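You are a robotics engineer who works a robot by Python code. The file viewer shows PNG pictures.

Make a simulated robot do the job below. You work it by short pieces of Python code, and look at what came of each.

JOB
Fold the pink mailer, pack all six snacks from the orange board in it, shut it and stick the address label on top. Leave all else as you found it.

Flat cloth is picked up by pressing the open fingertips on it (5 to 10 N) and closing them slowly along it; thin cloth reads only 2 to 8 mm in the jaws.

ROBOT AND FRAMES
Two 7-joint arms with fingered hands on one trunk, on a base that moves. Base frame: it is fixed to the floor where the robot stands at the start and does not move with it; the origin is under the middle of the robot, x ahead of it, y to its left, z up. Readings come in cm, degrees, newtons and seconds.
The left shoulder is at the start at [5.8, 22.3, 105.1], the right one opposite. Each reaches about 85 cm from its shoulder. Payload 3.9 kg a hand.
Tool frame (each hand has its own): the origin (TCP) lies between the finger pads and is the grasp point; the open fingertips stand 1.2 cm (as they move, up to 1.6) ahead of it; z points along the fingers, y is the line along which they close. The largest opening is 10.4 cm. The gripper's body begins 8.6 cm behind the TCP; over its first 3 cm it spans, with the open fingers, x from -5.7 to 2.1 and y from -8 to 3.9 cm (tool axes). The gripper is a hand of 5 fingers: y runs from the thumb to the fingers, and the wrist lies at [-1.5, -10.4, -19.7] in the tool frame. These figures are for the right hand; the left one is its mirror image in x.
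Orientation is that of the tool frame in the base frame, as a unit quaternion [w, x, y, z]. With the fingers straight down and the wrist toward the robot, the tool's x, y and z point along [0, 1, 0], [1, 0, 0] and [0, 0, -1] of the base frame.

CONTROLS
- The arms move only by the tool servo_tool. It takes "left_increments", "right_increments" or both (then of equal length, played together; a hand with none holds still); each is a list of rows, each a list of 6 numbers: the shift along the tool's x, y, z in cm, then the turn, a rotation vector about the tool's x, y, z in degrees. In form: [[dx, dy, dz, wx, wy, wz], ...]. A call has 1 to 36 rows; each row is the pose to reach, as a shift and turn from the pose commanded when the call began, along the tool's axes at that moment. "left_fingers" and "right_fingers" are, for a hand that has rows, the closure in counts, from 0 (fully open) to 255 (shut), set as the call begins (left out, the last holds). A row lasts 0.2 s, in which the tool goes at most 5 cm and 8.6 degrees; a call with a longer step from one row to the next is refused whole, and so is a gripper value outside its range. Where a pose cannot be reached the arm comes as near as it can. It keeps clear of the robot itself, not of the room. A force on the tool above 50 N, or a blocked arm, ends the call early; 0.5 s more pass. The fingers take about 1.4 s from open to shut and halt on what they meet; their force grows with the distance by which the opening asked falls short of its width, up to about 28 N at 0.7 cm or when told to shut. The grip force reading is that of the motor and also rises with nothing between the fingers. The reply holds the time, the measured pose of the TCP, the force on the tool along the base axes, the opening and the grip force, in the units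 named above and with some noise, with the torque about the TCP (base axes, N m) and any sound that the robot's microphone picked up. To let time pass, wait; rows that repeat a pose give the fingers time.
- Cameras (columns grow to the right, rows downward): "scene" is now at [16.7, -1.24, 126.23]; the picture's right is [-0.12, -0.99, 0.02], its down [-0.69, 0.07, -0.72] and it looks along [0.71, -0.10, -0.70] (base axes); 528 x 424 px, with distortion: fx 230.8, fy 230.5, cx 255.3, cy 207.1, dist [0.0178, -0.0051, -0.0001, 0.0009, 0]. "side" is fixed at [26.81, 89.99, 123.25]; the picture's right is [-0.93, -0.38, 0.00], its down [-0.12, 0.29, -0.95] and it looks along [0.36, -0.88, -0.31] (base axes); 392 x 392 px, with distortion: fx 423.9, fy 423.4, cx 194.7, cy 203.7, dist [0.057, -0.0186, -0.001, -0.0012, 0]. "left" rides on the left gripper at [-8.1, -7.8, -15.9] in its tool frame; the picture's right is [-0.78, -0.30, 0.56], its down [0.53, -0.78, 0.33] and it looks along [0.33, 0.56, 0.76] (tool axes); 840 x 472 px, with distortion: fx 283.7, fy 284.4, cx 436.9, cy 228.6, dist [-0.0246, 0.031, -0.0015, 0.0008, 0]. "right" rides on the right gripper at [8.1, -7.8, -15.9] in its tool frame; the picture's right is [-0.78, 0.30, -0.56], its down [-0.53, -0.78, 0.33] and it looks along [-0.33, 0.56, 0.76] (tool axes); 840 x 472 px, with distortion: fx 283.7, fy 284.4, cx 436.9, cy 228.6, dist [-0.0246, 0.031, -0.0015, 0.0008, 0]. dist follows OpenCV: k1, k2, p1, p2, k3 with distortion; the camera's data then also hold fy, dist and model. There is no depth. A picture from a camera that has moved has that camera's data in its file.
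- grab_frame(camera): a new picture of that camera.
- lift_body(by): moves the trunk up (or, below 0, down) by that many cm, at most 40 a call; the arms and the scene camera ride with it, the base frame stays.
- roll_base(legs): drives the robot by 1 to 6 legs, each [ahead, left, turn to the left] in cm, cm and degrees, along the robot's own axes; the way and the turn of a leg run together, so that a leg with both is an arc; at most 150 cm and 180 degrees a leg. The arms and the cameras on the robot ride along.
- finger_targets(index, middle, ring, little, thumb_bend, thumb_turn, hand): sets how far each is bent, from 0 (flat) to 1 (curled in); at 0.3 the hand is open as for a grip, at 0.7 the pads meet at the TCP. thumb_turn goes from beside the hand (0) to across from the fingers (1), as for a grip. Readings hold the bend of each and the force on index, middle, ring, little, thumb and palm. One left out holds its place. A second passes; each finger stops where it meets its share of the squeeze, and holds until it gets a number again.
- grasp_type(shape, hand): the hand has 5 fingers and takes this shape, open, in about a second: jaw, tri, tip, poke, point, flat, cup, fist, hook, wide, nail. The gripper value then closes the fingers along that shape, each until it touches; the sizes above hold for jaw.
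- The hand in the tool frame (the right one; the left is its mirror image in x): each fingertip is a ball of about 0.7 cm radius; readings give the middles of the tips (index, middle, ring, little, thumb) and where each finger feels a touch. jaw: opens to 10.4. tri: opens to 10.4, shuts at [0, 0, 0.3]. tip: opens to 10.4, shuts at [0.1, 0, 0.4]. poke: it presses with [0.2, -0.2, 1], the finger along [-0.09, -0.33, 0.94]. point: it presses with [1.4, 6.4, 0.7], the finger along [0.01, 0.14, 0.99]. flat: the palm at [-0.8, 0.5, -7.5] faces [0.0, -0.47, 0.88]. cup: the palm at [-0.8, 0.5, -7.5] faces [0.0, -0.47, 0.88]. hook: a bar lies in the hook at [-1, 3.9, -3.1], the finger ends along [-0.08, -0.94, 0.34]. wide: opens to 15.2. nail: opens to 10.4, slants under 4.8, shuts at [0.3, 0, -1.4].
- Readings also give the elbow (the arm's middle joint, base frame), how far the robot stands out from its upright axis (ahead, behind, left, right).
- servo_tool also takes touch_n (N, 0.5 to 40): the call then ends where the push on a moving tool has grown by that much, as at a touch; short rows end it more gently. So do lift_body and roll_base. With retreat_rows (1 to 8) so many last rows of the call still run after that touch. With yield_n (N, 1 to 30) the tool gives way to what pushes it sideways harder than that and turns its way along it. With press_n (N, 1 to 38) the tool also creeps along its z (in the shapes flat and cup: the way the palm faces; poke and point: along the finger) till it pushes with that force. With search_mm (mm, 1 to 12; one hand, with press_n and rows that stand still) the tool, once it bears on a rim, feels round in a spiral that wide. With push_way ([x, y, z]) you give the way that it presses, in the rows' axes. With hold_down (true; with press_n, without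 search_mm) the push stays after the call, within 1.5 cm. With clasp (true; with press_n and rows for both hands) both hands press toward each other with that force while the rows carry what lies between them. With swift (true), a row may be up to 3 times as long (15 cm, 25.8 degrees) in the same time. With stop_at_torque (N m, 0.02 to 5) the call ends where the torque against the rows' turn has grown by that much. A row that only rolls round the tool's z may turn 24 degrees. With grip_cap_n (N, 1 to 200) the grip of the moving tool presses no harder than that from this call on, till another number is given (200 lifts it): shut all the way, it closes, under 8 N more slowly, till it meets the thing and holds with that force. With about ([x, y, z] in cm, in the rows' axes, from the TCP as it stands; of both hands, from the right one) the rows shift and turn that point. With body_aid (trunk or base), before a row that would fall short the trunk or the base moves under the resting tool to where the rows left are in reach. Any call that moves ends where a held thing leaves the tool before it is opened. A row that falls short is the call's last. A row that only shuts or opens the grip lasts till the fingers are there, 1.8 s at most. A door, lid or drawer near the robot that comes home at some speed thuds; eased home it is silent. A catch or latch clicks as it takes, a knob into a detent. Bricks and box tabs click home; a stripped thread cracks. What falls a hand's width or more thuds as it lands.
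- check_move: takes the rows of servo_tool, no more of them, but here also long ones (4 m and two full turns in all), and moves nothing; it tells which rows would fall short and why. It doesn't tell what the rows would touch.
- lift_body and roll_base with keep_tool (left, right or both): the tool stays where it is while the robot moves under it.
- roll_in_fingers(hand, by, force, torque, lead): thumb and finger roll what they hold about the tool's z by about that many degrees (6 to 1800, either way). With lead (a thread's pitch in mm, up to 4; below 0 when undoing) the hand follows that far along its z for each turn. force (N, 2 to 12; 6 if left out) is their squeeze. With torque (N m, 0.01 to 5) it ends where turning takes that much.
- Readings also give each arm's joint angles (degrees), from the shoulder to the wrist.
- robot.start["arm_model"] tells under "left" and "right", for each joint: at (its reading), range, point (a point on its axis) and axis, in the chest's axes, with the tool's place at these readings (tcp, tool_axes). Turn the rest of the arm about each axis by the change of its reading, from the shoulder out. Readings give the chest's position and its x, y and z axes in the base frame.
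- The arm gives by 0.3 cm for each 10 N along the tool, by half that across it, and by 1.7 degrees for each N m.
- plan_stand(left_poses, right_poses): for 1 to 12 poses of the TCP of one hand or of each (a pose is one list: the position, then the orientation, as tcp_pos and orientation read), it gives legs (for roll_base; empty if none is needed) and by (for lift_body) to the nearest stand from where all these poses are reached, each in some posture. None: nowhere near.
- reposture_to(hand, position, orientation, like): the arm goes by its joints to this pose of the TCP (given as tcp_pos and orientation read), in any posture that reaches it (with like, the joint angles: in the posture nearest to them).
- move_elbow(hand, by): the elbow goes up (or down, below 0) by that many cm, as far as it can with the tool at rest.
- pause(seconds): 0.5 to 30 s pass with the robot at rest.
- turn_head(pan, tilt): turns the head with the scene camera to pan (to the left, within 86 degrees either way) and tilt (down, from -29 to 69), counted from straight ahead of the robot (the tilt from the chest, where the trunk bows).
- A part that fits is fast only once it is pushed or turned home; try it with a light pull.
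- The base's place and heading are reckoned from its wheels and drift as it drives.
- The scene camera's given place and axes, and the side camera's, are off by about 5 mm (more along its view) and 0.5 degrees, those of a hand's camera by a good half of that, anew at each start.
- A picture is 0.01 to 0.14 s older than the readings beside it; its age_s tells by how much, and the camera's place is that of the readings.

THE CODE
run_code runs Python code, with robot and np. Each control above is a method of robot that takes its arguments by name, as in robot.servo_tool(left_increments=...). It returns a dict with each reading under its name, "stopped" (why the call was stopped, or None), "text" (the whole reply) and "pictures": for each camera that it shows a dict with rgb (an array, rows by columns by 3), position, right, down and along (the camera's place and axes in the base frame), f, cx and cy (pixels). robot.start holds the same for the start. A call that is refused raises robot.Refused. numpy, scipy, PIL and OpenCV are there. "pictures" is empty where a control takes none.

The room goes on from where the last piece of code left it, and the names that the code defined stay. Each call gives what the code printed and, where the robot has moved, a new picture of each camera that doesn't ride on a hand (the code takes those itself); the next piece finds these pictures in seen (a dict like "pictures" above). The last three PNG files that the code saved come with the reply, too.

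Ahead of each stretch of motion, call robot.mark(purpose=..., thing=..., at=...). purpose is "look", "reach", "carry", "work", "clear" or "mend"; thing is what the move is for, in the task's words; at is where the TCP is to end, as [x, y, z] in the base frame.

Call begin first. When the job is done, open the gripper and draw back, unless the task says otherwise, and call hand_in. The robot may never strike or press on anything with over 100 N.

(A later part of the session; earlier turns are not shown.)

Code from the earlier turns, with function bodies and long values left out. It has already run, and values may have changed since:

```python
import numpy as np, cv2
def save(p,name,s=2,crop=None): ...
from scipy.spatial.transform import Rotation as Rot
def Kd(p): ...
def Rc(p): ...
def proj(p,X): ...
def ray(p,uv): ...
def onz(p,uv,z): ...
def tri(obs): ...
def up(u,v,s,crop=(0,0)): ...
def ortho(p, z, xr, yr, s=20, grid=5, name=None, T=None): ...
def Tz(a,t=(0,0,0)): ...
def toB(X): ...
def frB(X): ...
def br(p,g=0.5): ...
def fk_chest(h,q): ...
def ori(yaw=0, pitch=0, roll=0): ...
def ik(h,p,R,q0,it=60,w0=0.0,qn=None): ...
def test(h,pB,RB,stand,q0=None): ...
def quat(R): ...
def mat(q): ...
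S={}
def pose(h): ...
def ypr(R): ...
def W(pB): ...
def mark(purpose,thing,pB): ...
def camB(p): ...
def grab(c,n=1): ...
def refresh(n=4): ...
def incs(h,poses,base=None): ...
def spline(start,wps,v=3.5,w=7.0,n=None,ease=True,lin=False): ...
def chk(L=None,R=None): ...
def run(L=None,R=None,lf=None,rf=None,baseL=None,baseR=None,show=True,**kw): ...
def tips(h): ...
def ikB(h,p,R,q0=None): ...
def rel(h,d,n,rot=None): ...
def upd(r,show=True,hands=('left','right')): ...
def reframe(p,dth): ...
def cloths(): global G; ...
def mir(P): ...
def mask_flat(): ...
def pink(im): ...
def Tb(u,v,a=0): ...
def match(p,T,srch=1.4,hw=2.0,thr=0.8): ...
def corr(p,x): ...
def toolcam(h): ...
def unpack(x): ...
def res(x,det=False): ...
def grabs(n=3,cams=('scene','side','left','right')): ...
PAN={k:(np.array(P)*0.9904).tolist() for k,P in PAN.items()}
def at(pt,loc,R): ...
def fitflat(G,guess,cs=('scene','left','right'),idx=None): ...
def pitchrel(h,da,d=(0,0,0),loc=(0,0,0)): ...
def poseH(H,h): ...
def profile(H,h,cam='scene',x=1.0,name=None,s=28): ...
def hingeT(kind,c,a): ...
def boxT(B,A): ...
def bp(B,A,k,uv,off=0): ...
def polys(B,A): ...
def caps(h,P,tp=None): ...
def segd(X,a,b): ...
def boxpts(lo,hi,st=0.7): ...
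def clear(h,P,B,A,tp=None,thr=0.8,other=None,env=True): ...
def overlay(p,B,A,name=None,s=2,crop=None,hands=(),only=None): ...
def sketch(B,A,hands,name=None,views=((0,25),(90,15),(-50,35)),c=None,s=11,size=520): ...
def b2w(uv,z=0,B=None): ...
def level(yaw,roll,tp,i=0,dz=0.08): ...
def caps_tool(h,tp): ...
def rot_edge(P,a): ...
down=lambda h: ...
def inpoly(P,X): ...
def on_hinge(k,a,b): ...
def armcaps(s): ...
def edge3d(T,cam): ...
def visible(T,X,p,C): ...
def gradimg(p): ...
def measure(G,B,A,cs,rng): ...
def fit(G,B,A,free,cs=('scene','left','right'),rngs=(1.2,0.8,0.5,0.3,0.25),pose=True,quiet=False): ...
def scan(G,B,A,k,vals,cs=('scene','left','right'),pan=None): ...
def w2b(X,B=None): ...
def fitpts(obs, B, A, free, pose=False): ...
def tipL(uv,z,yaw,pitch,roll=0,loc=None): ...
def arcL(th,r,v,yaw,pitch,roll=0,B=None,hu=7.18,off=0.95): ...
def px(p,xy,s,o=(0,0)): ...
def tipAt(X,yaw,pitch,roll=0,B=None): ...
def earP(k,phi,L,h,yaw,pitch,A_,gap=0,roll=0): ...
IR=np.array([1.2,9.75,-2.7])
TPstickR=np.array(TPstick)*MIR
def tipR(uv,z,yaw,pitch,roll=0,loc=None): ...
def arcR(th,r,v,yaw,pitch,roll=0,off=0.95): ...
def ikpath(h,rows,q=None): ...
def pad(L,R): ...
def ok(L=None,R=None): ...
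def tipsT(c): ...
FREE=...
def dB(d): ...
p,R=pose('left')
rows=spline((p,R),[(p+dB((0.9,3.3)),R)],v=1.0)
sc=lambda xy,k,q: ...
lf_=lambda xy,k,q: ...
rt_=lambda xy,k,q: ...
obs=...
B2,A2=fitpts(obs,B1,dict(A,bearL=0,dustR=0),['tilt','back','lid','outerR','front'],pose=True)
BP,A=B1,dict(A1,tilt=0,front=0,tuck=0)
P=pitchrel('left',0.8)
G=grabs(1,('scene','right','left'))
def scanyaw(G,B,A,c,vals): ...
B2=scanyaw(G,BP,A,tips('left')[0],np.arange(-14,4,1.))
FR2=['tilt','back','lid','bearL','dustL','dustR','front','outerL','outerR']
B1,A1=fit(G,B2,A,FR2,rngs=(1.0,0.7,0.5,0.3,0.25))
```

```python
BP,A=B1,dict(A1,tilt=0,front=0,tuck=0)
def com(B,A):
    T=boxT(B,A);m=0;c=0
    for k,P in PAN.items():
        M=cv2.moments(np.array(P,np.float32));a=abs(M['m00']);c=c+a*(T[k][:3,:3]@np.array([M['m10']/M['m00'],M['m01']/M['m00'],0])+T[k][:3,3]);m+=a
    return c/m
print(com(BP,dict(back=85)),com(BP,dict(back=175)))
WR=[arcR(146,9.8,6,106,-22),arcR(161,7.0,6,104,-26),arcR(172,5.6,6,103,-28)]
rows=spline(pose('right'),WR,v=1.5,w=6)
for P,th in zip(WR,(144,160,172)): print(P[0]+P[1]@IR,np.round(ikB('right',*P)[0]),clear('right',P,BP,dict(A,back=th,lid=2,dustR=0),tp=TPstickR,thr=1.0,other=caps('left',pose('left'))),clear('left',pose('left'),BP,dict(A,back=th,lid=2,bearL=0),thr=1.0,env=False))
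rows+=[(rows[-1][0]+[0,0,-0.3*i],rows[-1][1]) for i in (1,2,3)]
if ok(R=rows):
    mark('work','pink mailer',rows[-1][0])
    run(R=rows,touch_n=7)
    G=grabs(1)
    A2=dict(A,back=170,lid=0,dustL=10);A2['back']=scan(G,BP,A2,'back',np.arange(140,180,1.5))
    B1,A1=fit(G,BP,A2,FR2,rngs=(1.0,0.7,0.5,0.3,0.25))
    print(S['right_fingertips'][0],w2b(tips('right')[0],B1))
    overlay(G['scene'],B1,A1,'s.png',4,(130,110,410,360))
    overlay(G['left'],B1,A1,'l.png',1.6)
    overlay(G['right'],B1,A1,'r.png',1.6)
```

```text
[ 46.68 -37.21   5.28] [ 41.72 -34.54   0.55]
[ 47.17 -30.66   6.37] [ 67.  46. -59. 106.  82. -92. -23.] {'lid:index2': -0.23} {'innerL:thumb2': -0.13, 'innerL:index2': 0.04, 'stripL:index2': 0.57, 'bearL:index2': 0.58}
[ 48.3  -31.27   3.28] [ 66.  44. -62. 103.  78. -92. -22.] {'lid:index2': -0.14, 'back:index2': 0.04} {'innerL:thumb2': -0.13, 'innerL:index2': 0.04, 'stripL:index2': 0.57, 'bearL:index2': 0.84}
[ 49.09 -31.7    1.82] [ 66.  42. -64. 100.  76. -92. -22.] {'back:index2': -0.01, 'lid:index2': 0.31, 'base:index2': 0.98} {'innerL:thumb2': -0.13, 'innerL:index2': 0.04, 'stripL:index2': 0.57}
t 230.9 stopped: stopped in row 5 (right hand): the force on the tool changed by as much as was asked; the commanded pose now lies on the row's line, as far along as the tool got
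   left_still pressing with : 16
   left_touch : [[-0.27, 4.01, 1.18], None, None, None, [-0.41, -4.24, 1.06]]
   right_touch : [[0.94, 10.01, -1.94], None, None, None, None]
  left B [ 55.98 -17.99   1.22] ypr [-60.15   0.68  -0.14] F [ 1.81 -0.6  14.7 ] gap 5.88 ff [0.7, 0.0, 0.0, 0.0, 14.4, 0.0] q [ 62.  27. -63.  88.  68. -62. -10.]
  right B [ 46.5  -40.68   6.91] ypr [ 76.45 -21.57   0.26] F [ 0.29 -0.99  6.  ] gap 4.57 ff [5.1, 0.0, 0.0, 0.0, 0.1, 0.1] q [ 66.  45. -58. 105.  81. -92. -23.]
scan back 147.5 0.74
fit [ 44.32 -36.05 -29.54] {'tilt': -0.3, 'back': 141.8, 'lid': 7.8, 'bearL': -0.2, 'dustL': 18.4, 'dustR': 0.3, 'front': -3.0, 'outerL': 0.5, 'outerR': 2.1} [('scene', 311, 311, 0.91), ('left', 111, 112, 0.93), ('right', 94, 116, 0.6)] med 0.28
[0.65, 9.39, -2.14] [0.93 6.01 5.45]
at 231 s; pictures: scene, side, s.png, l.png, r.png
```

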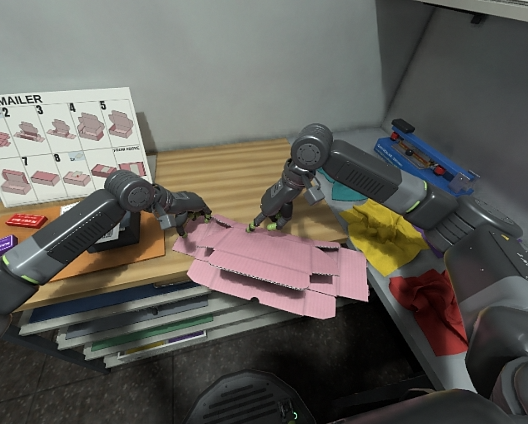

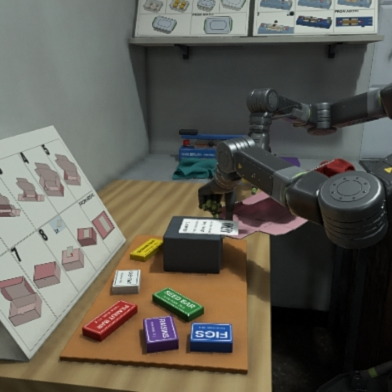

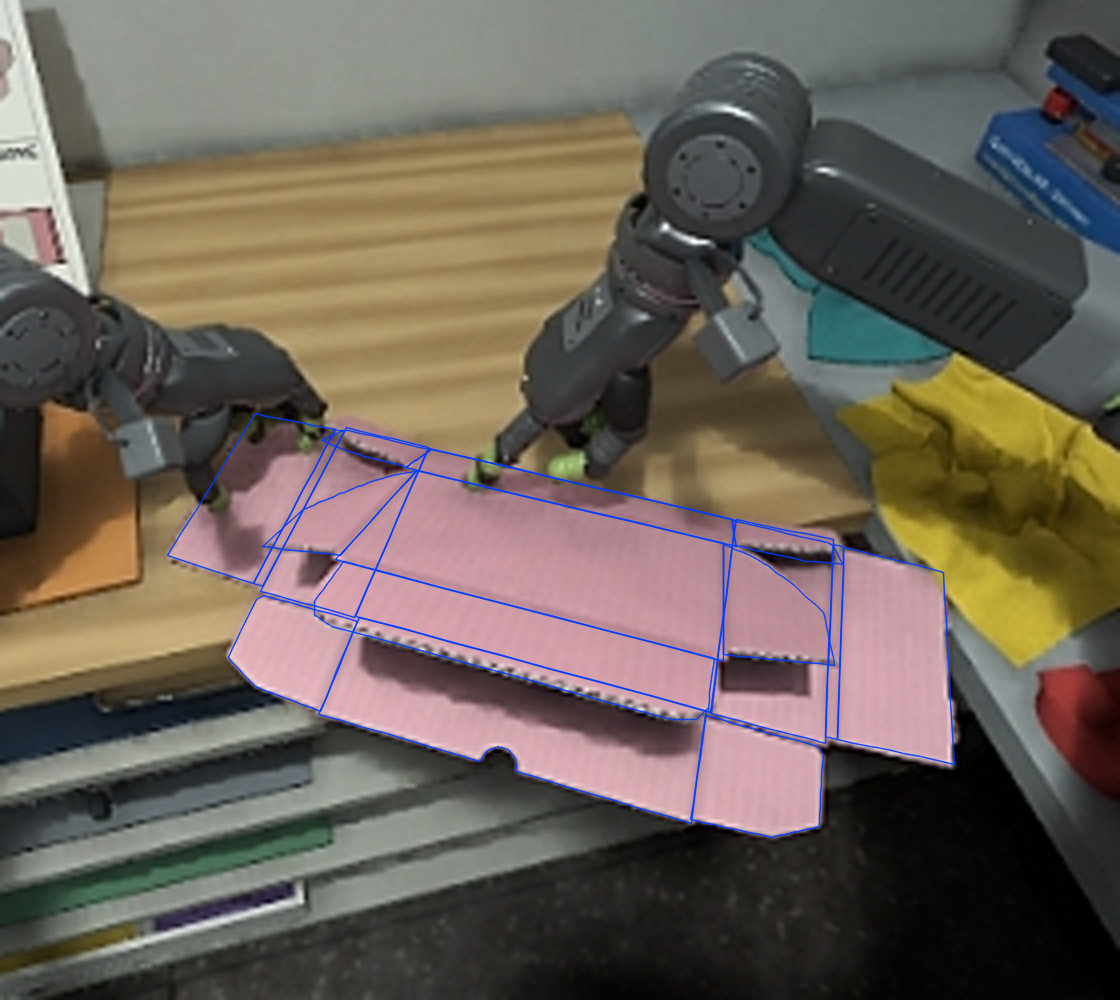

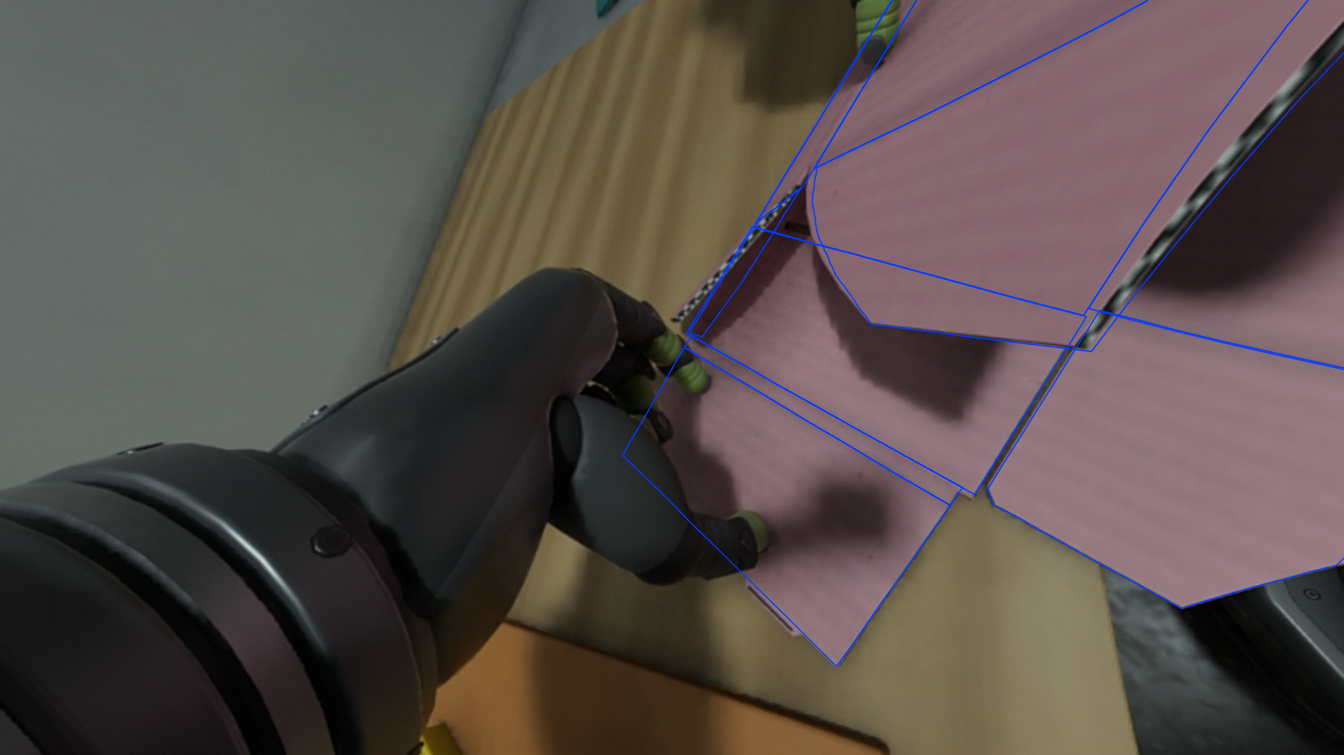

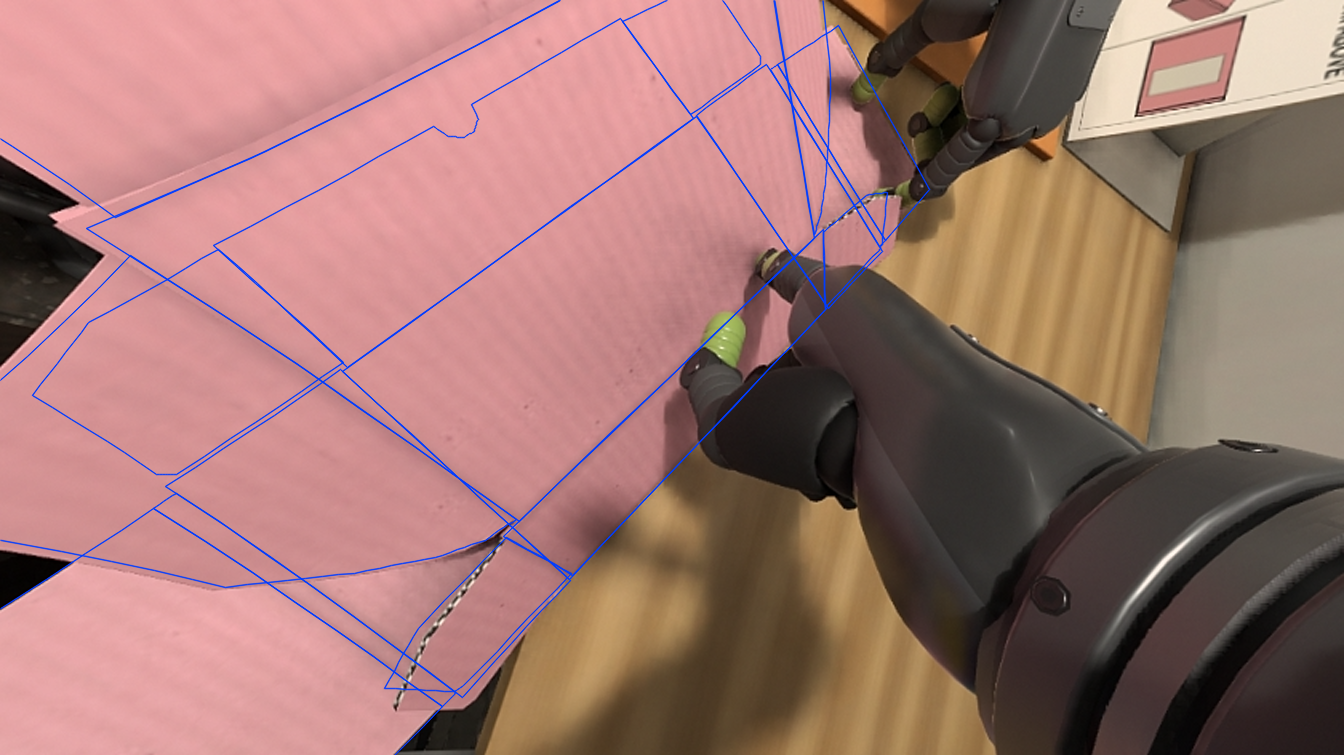

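```python
A2=dict(A1,tilt=0,front=0,back=136,lid=16,dustL=20)
best=[]
for bk in (130,133,136,139,142,145):
    A3=dict(A2,back=bk,lid=152-bk)
    print(bk,end=' ')
    Bx,Ax=fit(G,B1,A3,['lid','tuck','bearL','bearR','dustL','dustR','outerR'],rngs=(0.6,0.4,0.3,0.25),pose=False)
B1,A1=fit(G,B1,A2,['back','lid','tuck','bearL','bearR','dustL','dustR','outerR','front'],rngs=(0.6,0.4,0.3,0.25))
overlay(G['left'],B1,A1,'l.png',5,(380,60,600,260))
overlay(G['right'],B1,A1,'r.png',4,(200,270,420,472))
save(G['right'],'r2.png',6,(470,90,620,220))
```

```text
130 fit [ 44.32 -36.05 -29.54] {'lid': 26.7, 'tuck': -11.8, 'bearL': -0.5, 'bearR': -2.8, 'dustL': 16.3, 'dustR': -6.0, 'outerR': 1.8} [('scene', 312, 312, 0.92), ('left', 96, 107, 0.78), ('right', 79, 125, 0.47)] med 0.25
133 fit [ 44.32 -36.05 -29.54] {'lid': 21.3, 'tuck': -6.2, 'bearL': -0.4, 'bearR': -1.8, 'dustL': 23.0, 'dustR': 1.8, 'outerR': 1.8} [('scene', 291, 291, 0.9), ('left', 100, 101, 0.96), ('right', 83, 117, 0.47)] med 0.27
136 fit [ 44.32 -36.05 -29.54] {'lid': 16.4, 'tuck': -0.6, 'bearL': 0.2, 'bearR': -1.4, 'dustL': 20.5, 'dustR': 2.3, 'outerR': 1.9} [('scene', 308, 310, 0.91), ('left', 101, 102, 0.95), ('right', 82, 115, 0.5)] med 0.3
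139 fit [ 44.32 -36.05 -29.54] {'lid': 12.1, 'tuck': 0.6, 'bearL': -2.0, 'bearR': -2.2, 'dustL': 21.3, 'dustR': 1.3, 'outerR': 1.9} [('scene', 301, 301, 0.9), ('left', 100, 101, 0.97), ('right', 97, 114, 0.59)] med 0.31
142 fit [ 44.32 -36.05 -29.54] {'lid': 7.8, 'tuck': 2.0, 'bearL': -3.7, 'bearR': -4.6, 'dustL': 18.5, 'dustR': -0.6, 'outerR': 1.8} [('scene', 296, 296, 0.91), ('left', 101, 102, 0.95), ('right', 96, 110, 0.69)] med 0.26
145 fit [ 44.32 -36.05 -29.54] {'lid': 5.3, 'tuck': 12.3, 'bearL': -0.0, 'bearR': -6.4, 'dustL': 18.1, 'dustR': -6.0, 'outerR': 1.7} [('scene', 298, 303, 0.89), ('left', 108, 111, 0.8), ('right', 103, 111, 0.72)] med 0.3
fit [ 44.26 -36.04 -29.75] {'back': 141.1, 'lid': 8.1, 'tuck': 3.1, 'bearL': -4.3, 'bearR': -6.8, 'dustL': 18.4, 'dustR': 0.6, 'outerR': 2.4, 'front': -1.3} [('scene', 294, 294, 0.92), ('left', 102, 102, 0.98), ('right', 98, 106, 0.79)] med 0.23
code41:72: RuntimeWarning: invalid value encountered in cast
  f=lambda X:np.round(((proj(p,X)-cr[:2])+.5)*s-.5).astype(np.int32)
at 231 s; pictures: l.png, r.png, r2.png
```

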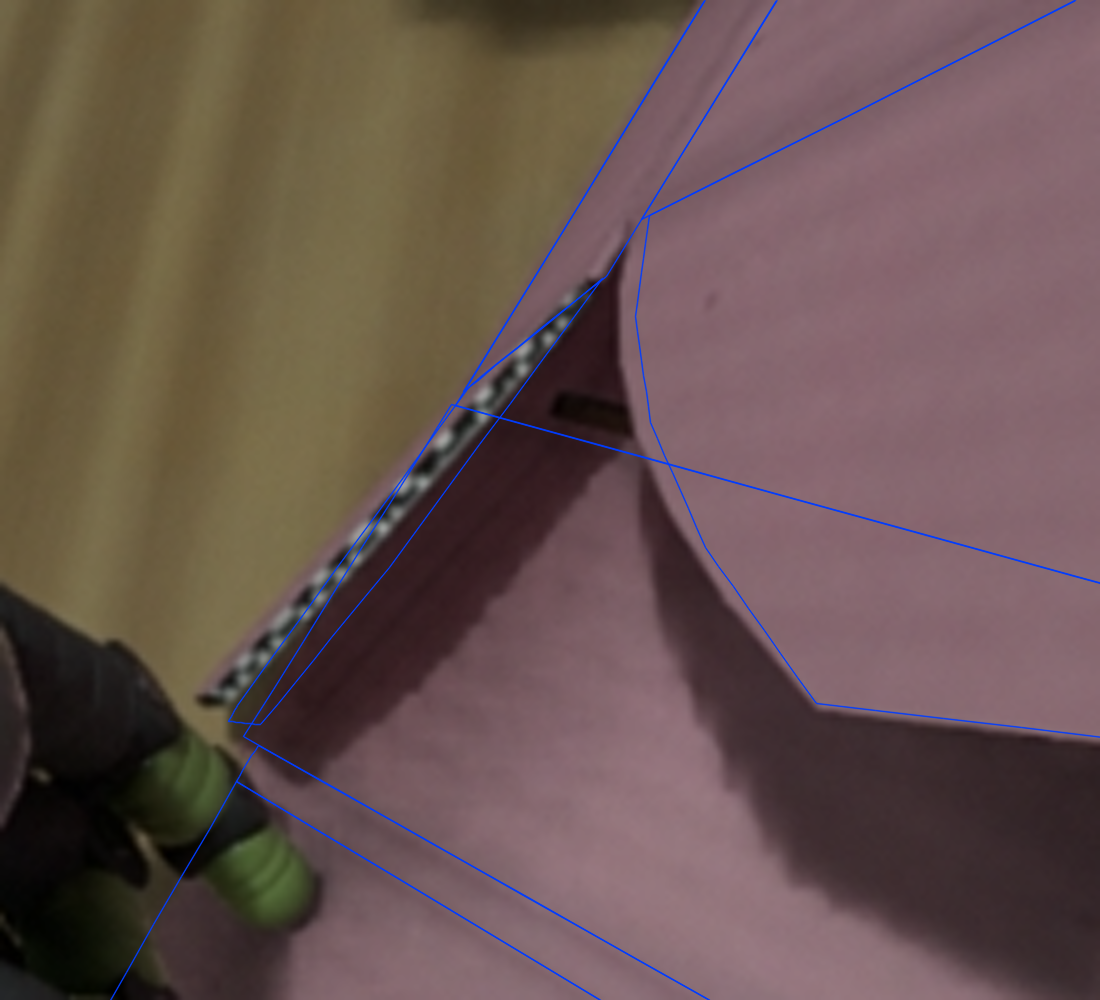

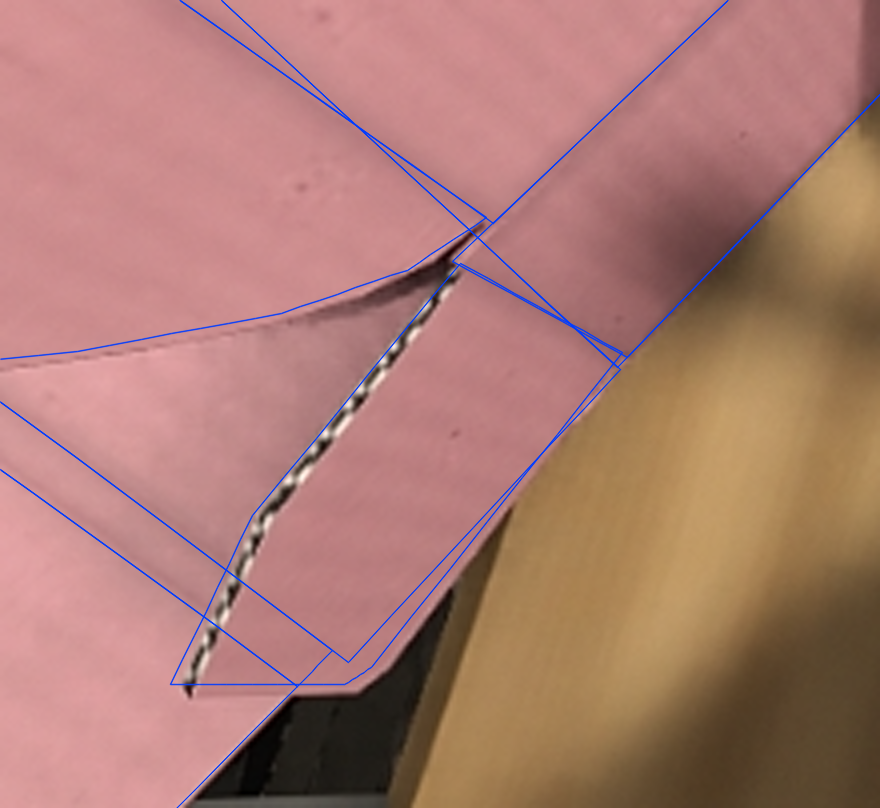

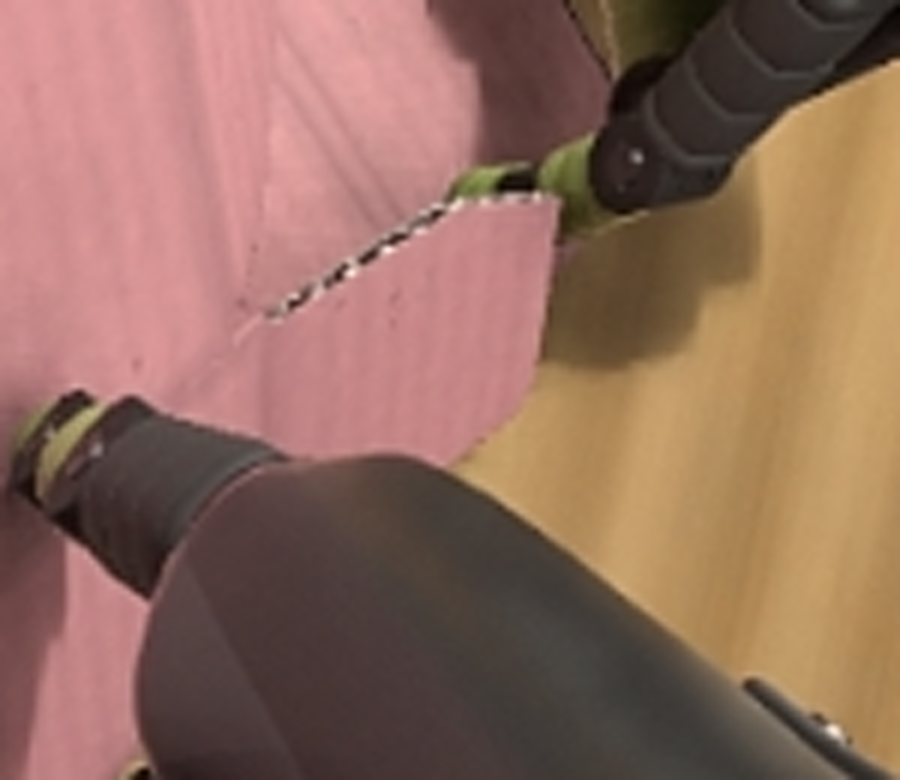

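```python
BP,A=B1,dict(A1,tilt=0,front=0,tuck=0)
WR=[arcR(156,6.7,6,106,-24),arcR(170,5.7,6,105,-26)]
rows=spline(pose('right'),WR,v=0.9,w=6)
if ok(R=rows):
    mark('work','pink mailer',rows[-1][0])
    run(R=rows,touch_n=9)
    G=grabs(1)
    A2=dict(A,back=160,lid=2,dustL=15,bearL=-25,bearR=-25);A2['back']=scan(G,BP,A2,'back',np.arange(140,180,1.5))
    B1,A1=fit(G,BP,A2,['back','lid','tuck','bearL','bearR','dustL','dustR','outerR','front'],rngs=(1.0,0.7,0.5,0.3,0.25))
    print(S['right_fingertips'][0],w2b(tips('right')[0],B1))
    overlay(G['scene'],B1,A1,'s.png',4,(130,110,410,360))
    overlay(G['left'],B1,A1,'l.png',1.6)
    overlay(G['right'],B1,A1,'r.png',1.6)
```

```text
t 232.9 stopped: stopped in row 4 (right hand): the force on the tool changed by as much as was asked; the commanded pose now lies on the row's line, as far along as the tool got
   left_still pressing with : 16
   left_touch : [None, None, None, None, [-0.37, -4.16, 1.05]]
   right_touch : [[1.71, 10.8, -3.03], None, None, None, None]
  left B [ 55.91 -17.82   1.31] ypr [-60.15   0.53  -0.21] F [ 0.26  1.17 16.4 ] gap 6.04 ff [0.0, 0.1, 0.0, 0.0, 16.3, 0.0] q [ 62.  27. -63.  88.  68. -62. -10.]
  right B [ 47.27 -41.48   5.54] ypr [ 76.34 -23.65  -0.37] F [ 3.23 -0.2   5.3 ] gap 5.17 ff [9.1, 0.0, 0.0, 0.0, 0.0, 0.1] q [ 65.  44. -60. 103.  78. -91. -24.]
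scan back 164.0 0.58
fit [ 43.48 -35.38 -30.58] {'back': 149.8, 'lid': 17.8, 'tuck': -2.0, 'bearL': -16.8, 'bearR': -24.2, 'dustL': 29.0, 'dustR': 6.0, 'outerR': 10.7, 'front': -1.5} [('scene', 231, 268, 0.69), ('left', 76, 112, 0.49), ('right', 71, 105, 0.41)] med 0.46
[1.26, 10.13, -3.08] [2.1  6.38 4.29]
at 233 s; pictures: scene, side, s.png, l.png, r.png
```

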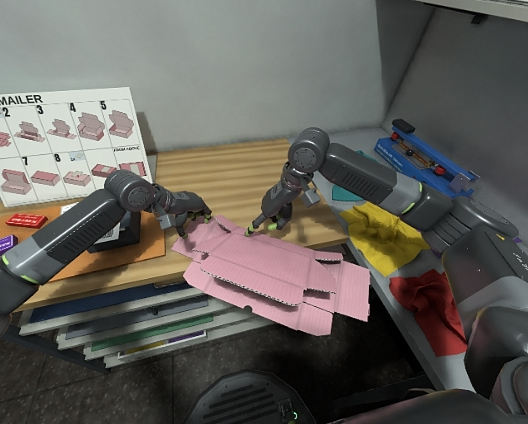

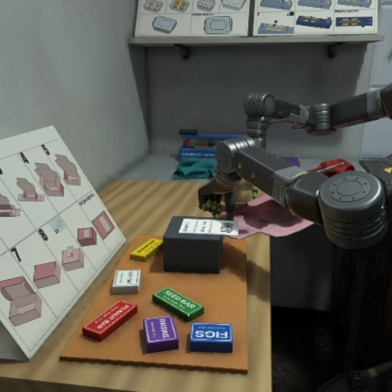

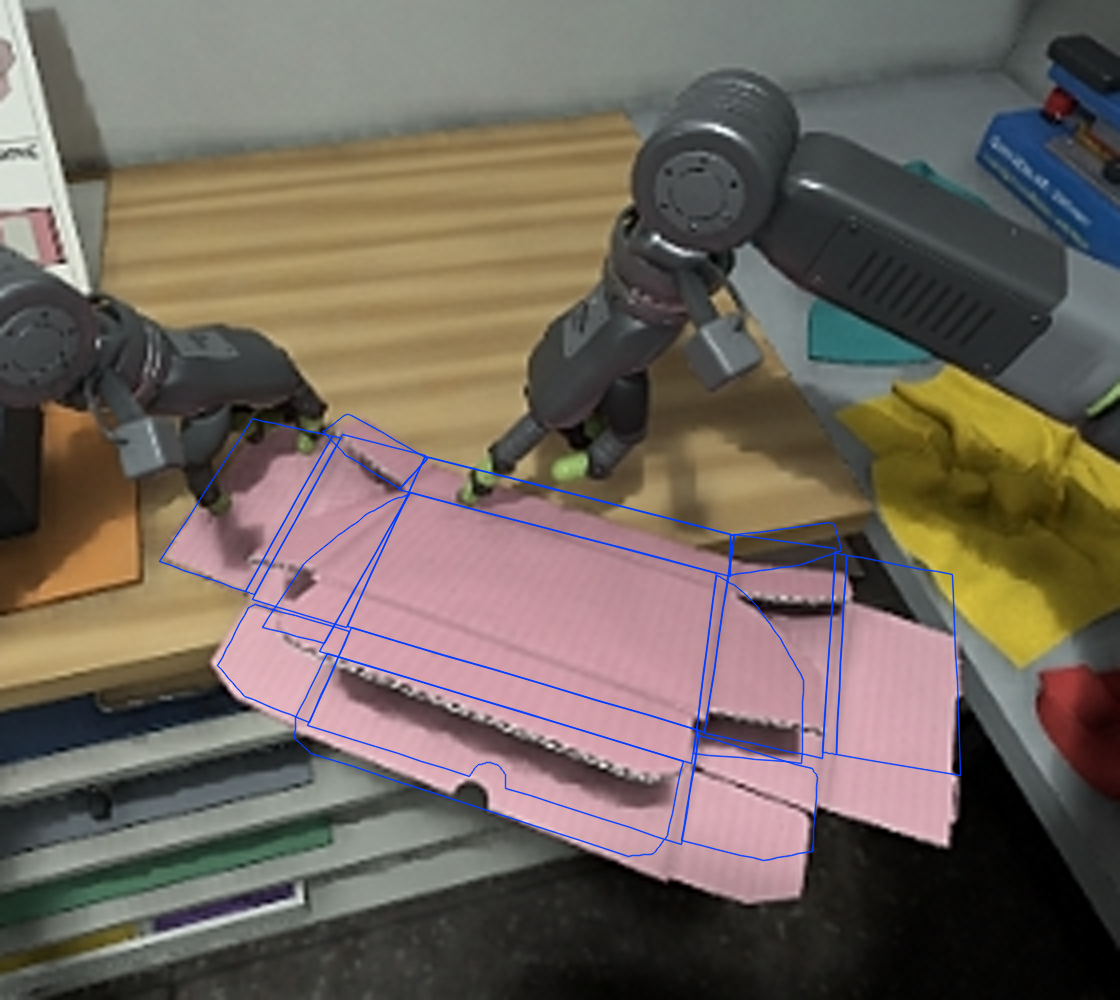

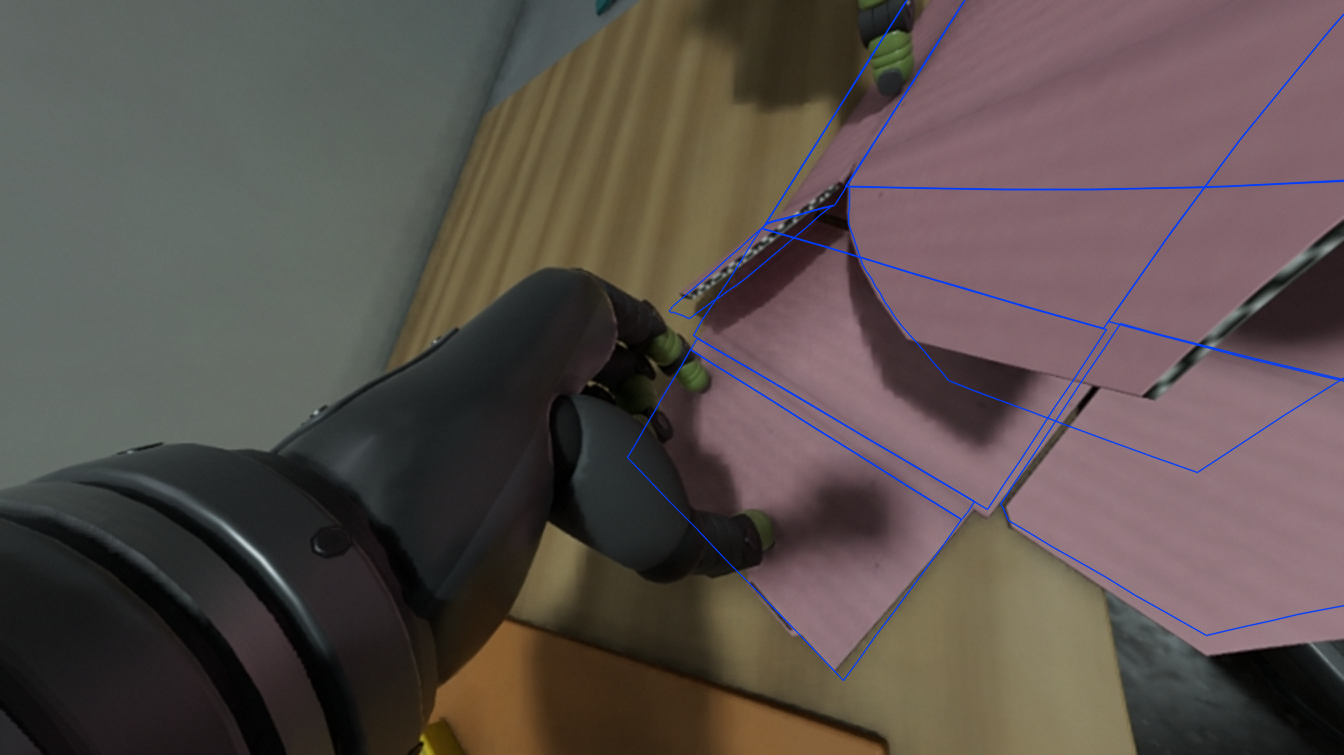

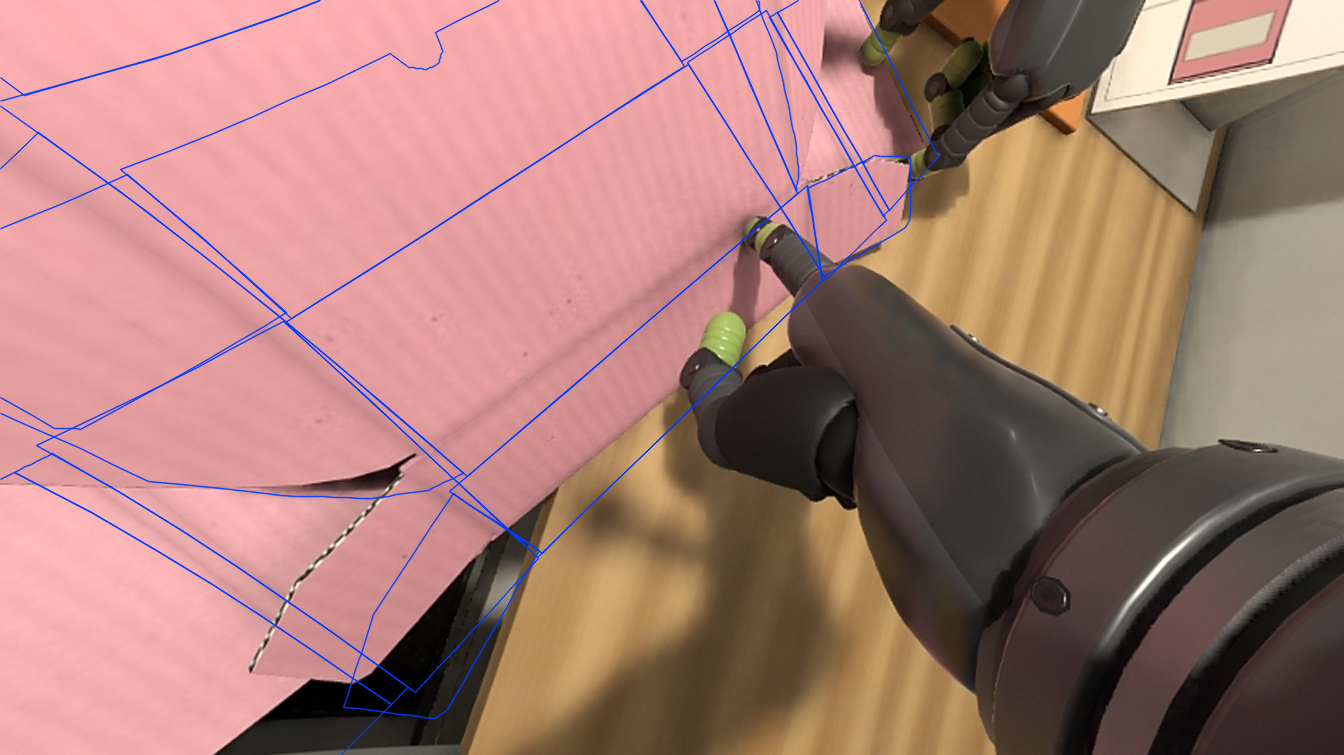

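```python
obs=[sc((472,783),'front',(-12.56,0)),sc((211,660),'fearL',(-11.87,17.8)),sc((949,846),'innerR',(-6.54,-24.86)),sc((958,635),'innerR',(6.54,-24.86)),sc((801,896),'fearR',(-11.87,-17.8)),sc((165,550),'innerL',(-6.54,24.86)),
lf_((836,670),'innerL',(-6.54,24.86)),rt_((416,455),'lid',(13.62,-10.2)),rt_((251,670),'bearR',(11.87,-17.8)),lf_((1150,398),'dustL',(25.06,15.79)),lf_((908,338),'dustL',(19.6,15.79)),lf_((682,296),'bearL',(11.87,17.8)),sc((802,728),'dustR',(25.06,-15.79)),sc((696,716),'lid',(27.43,-10.2))]
B2,A2=fitpts(obs,B1,dict(A,back=148,lid=5,dustL=20,dustR=0,outerR=0,bearL=-15,bearR=-15),['back','lid','outerR','bearL','bearR'],pose=True)
B1,A1=fit(G,B2,A2,['tilt','back','lid','tuck','bearL','bearR','dustL','dustR','outerR','front'],rngs=(0.6,0.4,0.3,0.25))
print(w2b(tips('left')[0],B1),w2b(tips('left')[4],B1),w2b(tips('right')[0],B1),tips('left')[4],tips('right')[0])
print(com(B1,A1),com(B1,dict(back=72)))
overlay(G['scene'],B1,A1,'s.png',4,(130,110,410,360))
overlay(G['left'],B1,A1,'l.png',1.6)
overlay(G['right'],B1,A1,'r.png',1.6)
```

```text
pts [ 42.19 -34.97 -34.45] {'back': np.float64(145.8), 'lid': np.float64(0.6), 'outerR': np.float64(2.4), 'bearL': np.float64(-19.1), 'bearR': np.float64(-13.8)} [ 1.1 -0.1 -0.4  1.1 -0.2 -0.6 -0.3  0.1 -0.7  0.1 -0.8  1.8 -1.7  0.9  4.2 -0.3 -2.5  1.1  0.3  0.4 -1.6  1.9  2.9 -1.9  5.2  0.1  1.8 -0.8]
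fit [ 42.09 -34.95 -34.66] {'tilt': 0.0, 'back': 144.5, 'lid': 2.7, 'tuck': -0.4, 'bearL': -15.8, 'bearR': -12.6, 'dustL': 20.7, 'dustR': 1.1, 'outerR': 2.9, 'front': 0.9} [('scene', 304, 304, 0.93), ('left', 101, 101, 1.0), ('right', 89, 89, 0.94)] med 0.18
[ 4.86 20.49  0.93] [-1.97 23.33  0.9 ] [3.03 6.95 4.29] [ 53.74 -14.65   0.9 ] [ 48.54 -30.96   4.29]
[ 40.03 -33.53   3.07] [ 44.9  -36.89   5.05]
at 233 s; pictures: s.png, l.png, r.png
```

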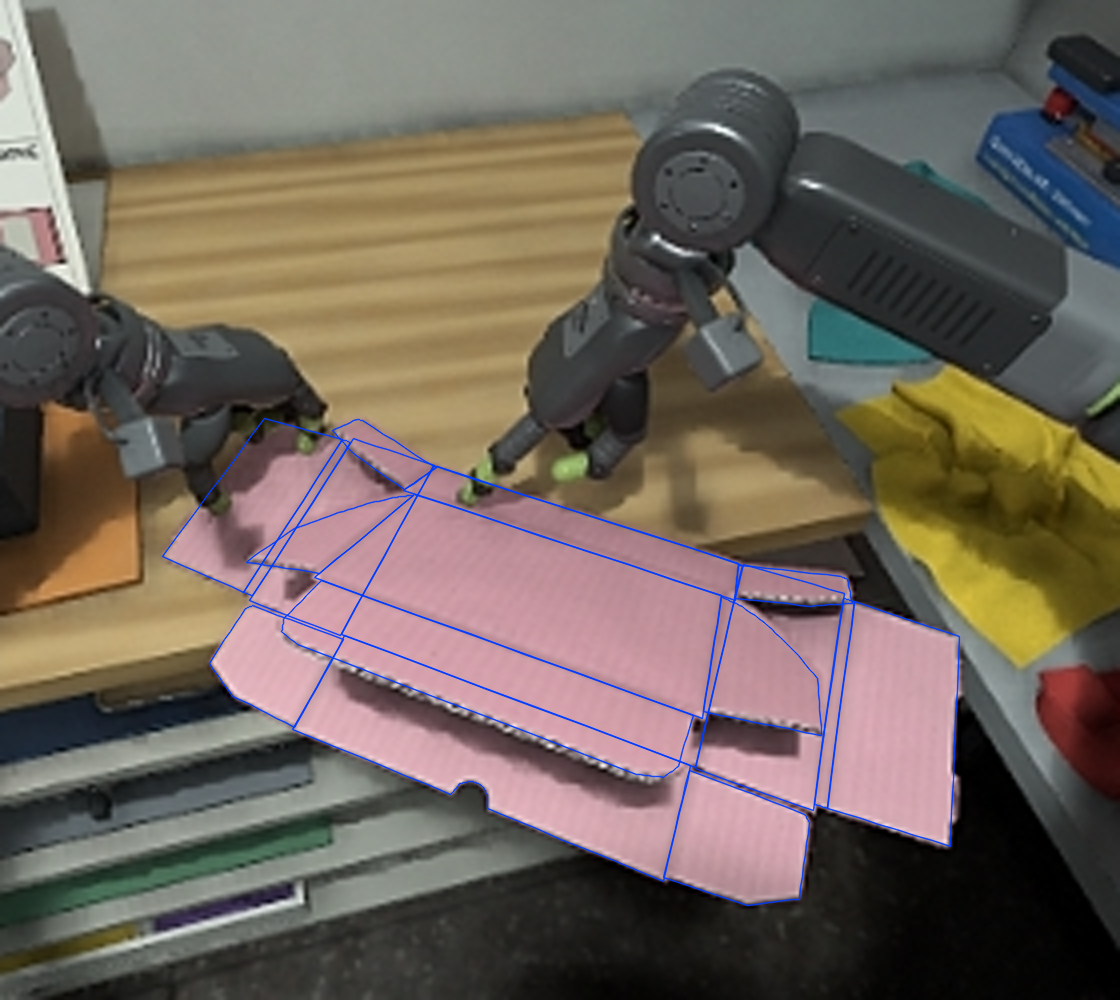

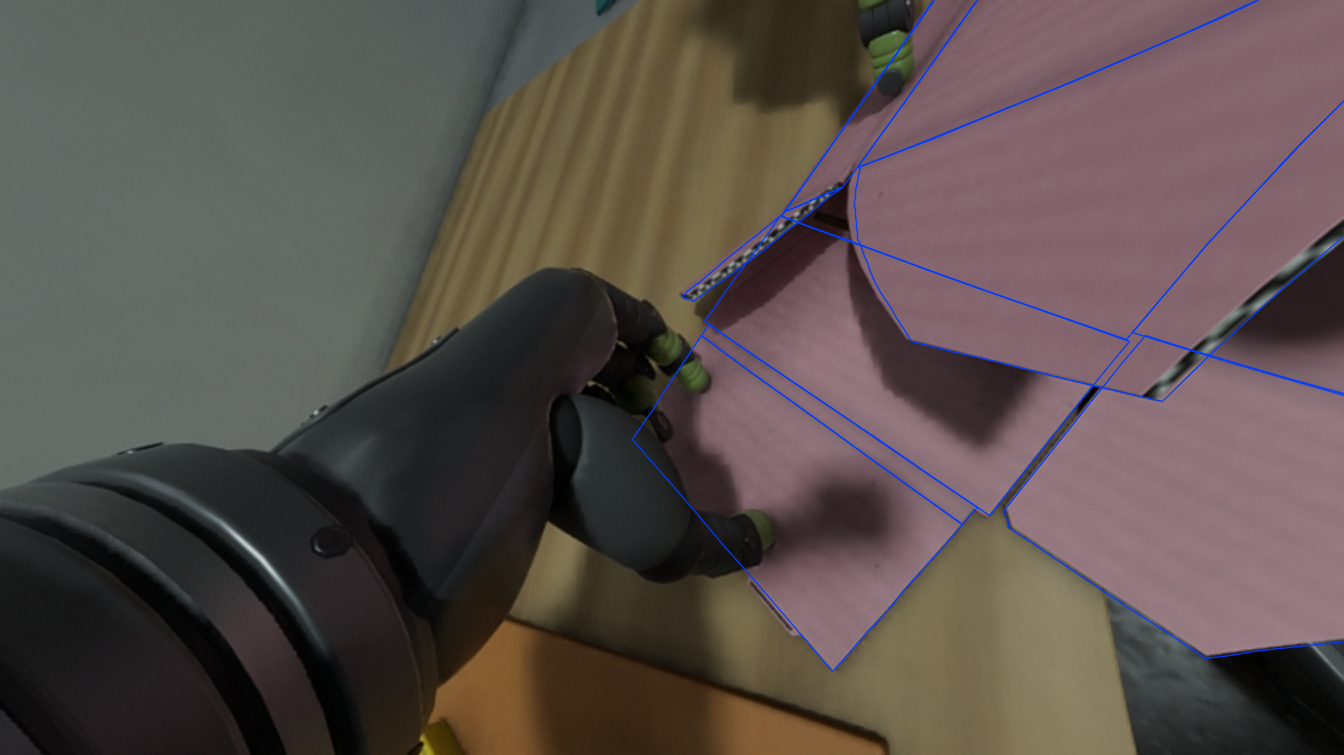

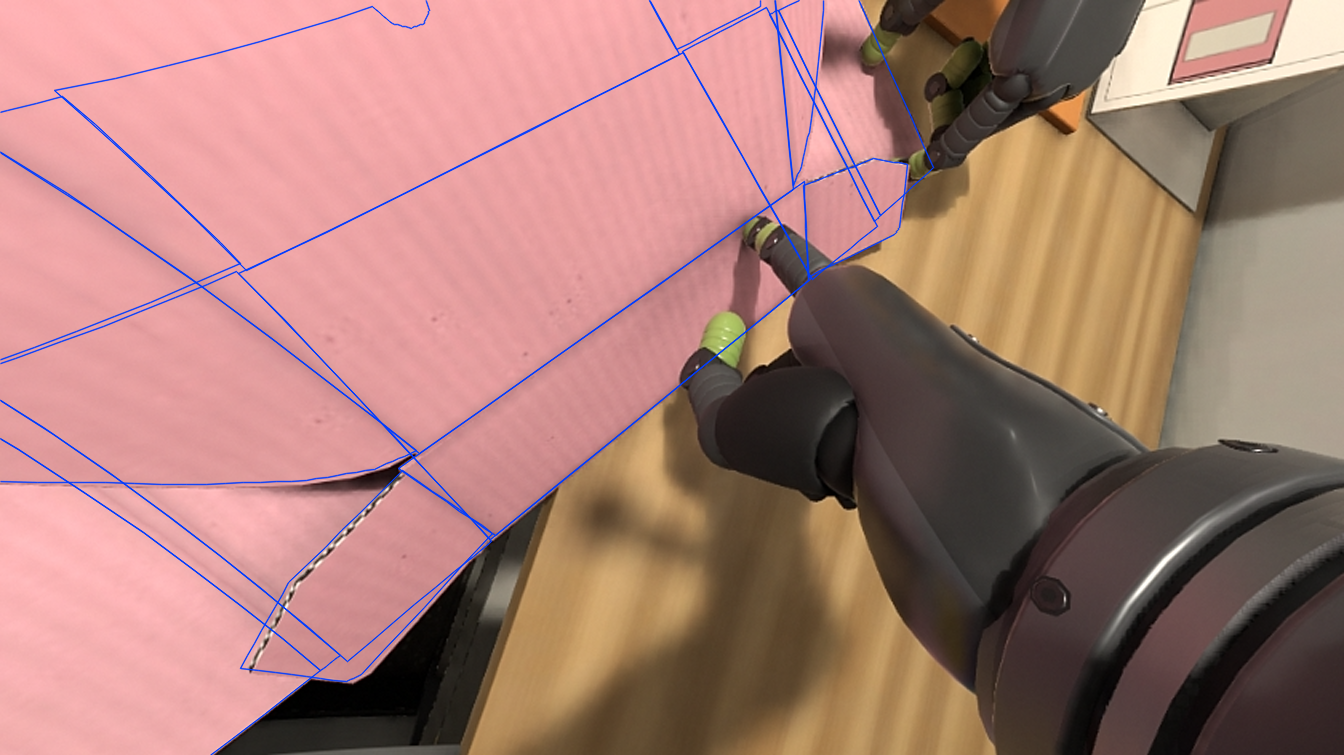

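```python
BP,A=B1,dict(A1,tilt=0,front=0,tuck=0)
P=pitchrel('left',-1.0)
mark('mend','pink mailer',P[0])
run(L=[P,P],press_n=20,push_way=down('left'),hold_down=True)
WR=[arcR(135,9.5,8,112,-20),arcR(115,13.5,7,114,-12),arcR(92,14.5,4,114,-5),arcR(70,14.5,-3,112,0,off=1.6)]
rows=spline(pose('right'),WR,v=2.5,w=6)
for P,th in zip(WR,(133,113,90,72)): print(P[0]+P[1]@IR,np.round(ikB('right',*P)[0]),clear('right',P,BP,dict(A,back=th,lid=2,dustR=0),tp=TPstickR,thr=1.0,other=caps('left',pose('left'))))
if ok(R=rows):
    mark('work','pink mailer',rows[-1][0])
    run(R=rows)
    G=grabs(1)
    A2=dict(A,back=72,lid=0,dustL=20,bearL=20,bearR=0);A2['back']=scan(G,BP,A2,'back',np.arange(60,100,1.5))
    A2['bearL']=scan(G,BP,A2,'bearL',np.arange(-20,50,2))
    FR3=['back','lid','tuck','bearL','bearR','dustL','dustR','outerR','front']
    B1,A1=fit(G,BP,A2,FR3,rngs=(1.0,0.7,0.5,0.3,0.25))
    overlay(G['scene'],B1,A1,'s.png',4,(130,110,410,360))
    overlay(G['left'],B1,A1,'l.png',1.6)
    overlay(G['right'],B1,A1,'r.png',1.6)
```

```text
t 234.2 stopped: None
   left_still pressing with : 20
   left_touch : [[-0.31, 3.73, 1.13], None, None, None, [-0.41, -4.31, 1.08]]
   right_touch : [[0.95, 10.18, -2.09], None, None, None, None]
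  left B [ 55.98 -17.99   1.29] ypr [-60.14   0.21  -0.08] F [-1.15  3.12 19.9 ] gap 5.81 ff [8.2, 0.0, 0.0, 0.1, 11.5, 0.0] q [ 62.  27. -63.  88.  68. -62. -10.]
  right B [ 47.2  -41.64   5.43] ypr [ 76.9  -24.48  -0.26] F [ 3.96 -2.    4.3 ] gap 4.65 ff [5.2, 0.0, 0.1, 0.0, 0.1, 0.0] q [ 65.  44. -60. 103.  78. -92. -25.]
[ 47.58 -29.02   7.49] [ 67.  43. -58. 105.  82. -91. -22.] {'lid:index2': -0.23}
[ 48.   -30.52  12.74] [ 67.  48. -52. 104.  90. -89. -29.] {'lid:index2': -0.24}
[ 50.64 -36.    14.62] [ 65.  53. -48.  95.  97. -87. -43.] {'lid:index2': -0.23}
[ 51.61 -45.18  13.18] [ 60.  61. -45.  85. 105. -85. -59.] {}
t 237.5 stopped: None
   left_still pressing with : 20
   left_touch : [[-0.23, 3.95, 1.28], None, None, None, [-0.48, -4.2, 1.16]]
  left B [ 55.95 -17.97   1.3 ] ypr [-60.25   0.36  -0.02] F [-0.71  3.74 19.9 ] gap 5.96 ff [9.4, 0.0, 0.0, 0.1, 10.6, 0.0] q [ 62.  27. -63.  88.  68. -62. -10.]
  right B [ 50.55 -54.91  10.79] ypr [77.44 -1.03 -0.23] F [-0.12  0.85  0.4 ] gap 4.75 ff [0.0, 0.0, 0.0, 0.1, 0.0, 0.0] q [ 58.  60. -42.  86. 103. -86. -58.]
scan back 87.0 0.79
scan bearL 4 0.83
fit [ 41.46 -34.6  -36.6 ] {'back': 82.4, 'lid': 2.3, 'tuck': -2.4, 'bearL': -1.7, 'bearR': -7.2, 'dustL': 19.0, 'dustR': 1.4, 'outerR': 0.2, 'front': -2.3} [('scene', 365, 367, 0.96), ('left', 118, 118, 0.91), ('right', 168, 171, 0.95)] med 0.24
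at 238 s; pictures: scene, side, s.png, l.png, r.png
```

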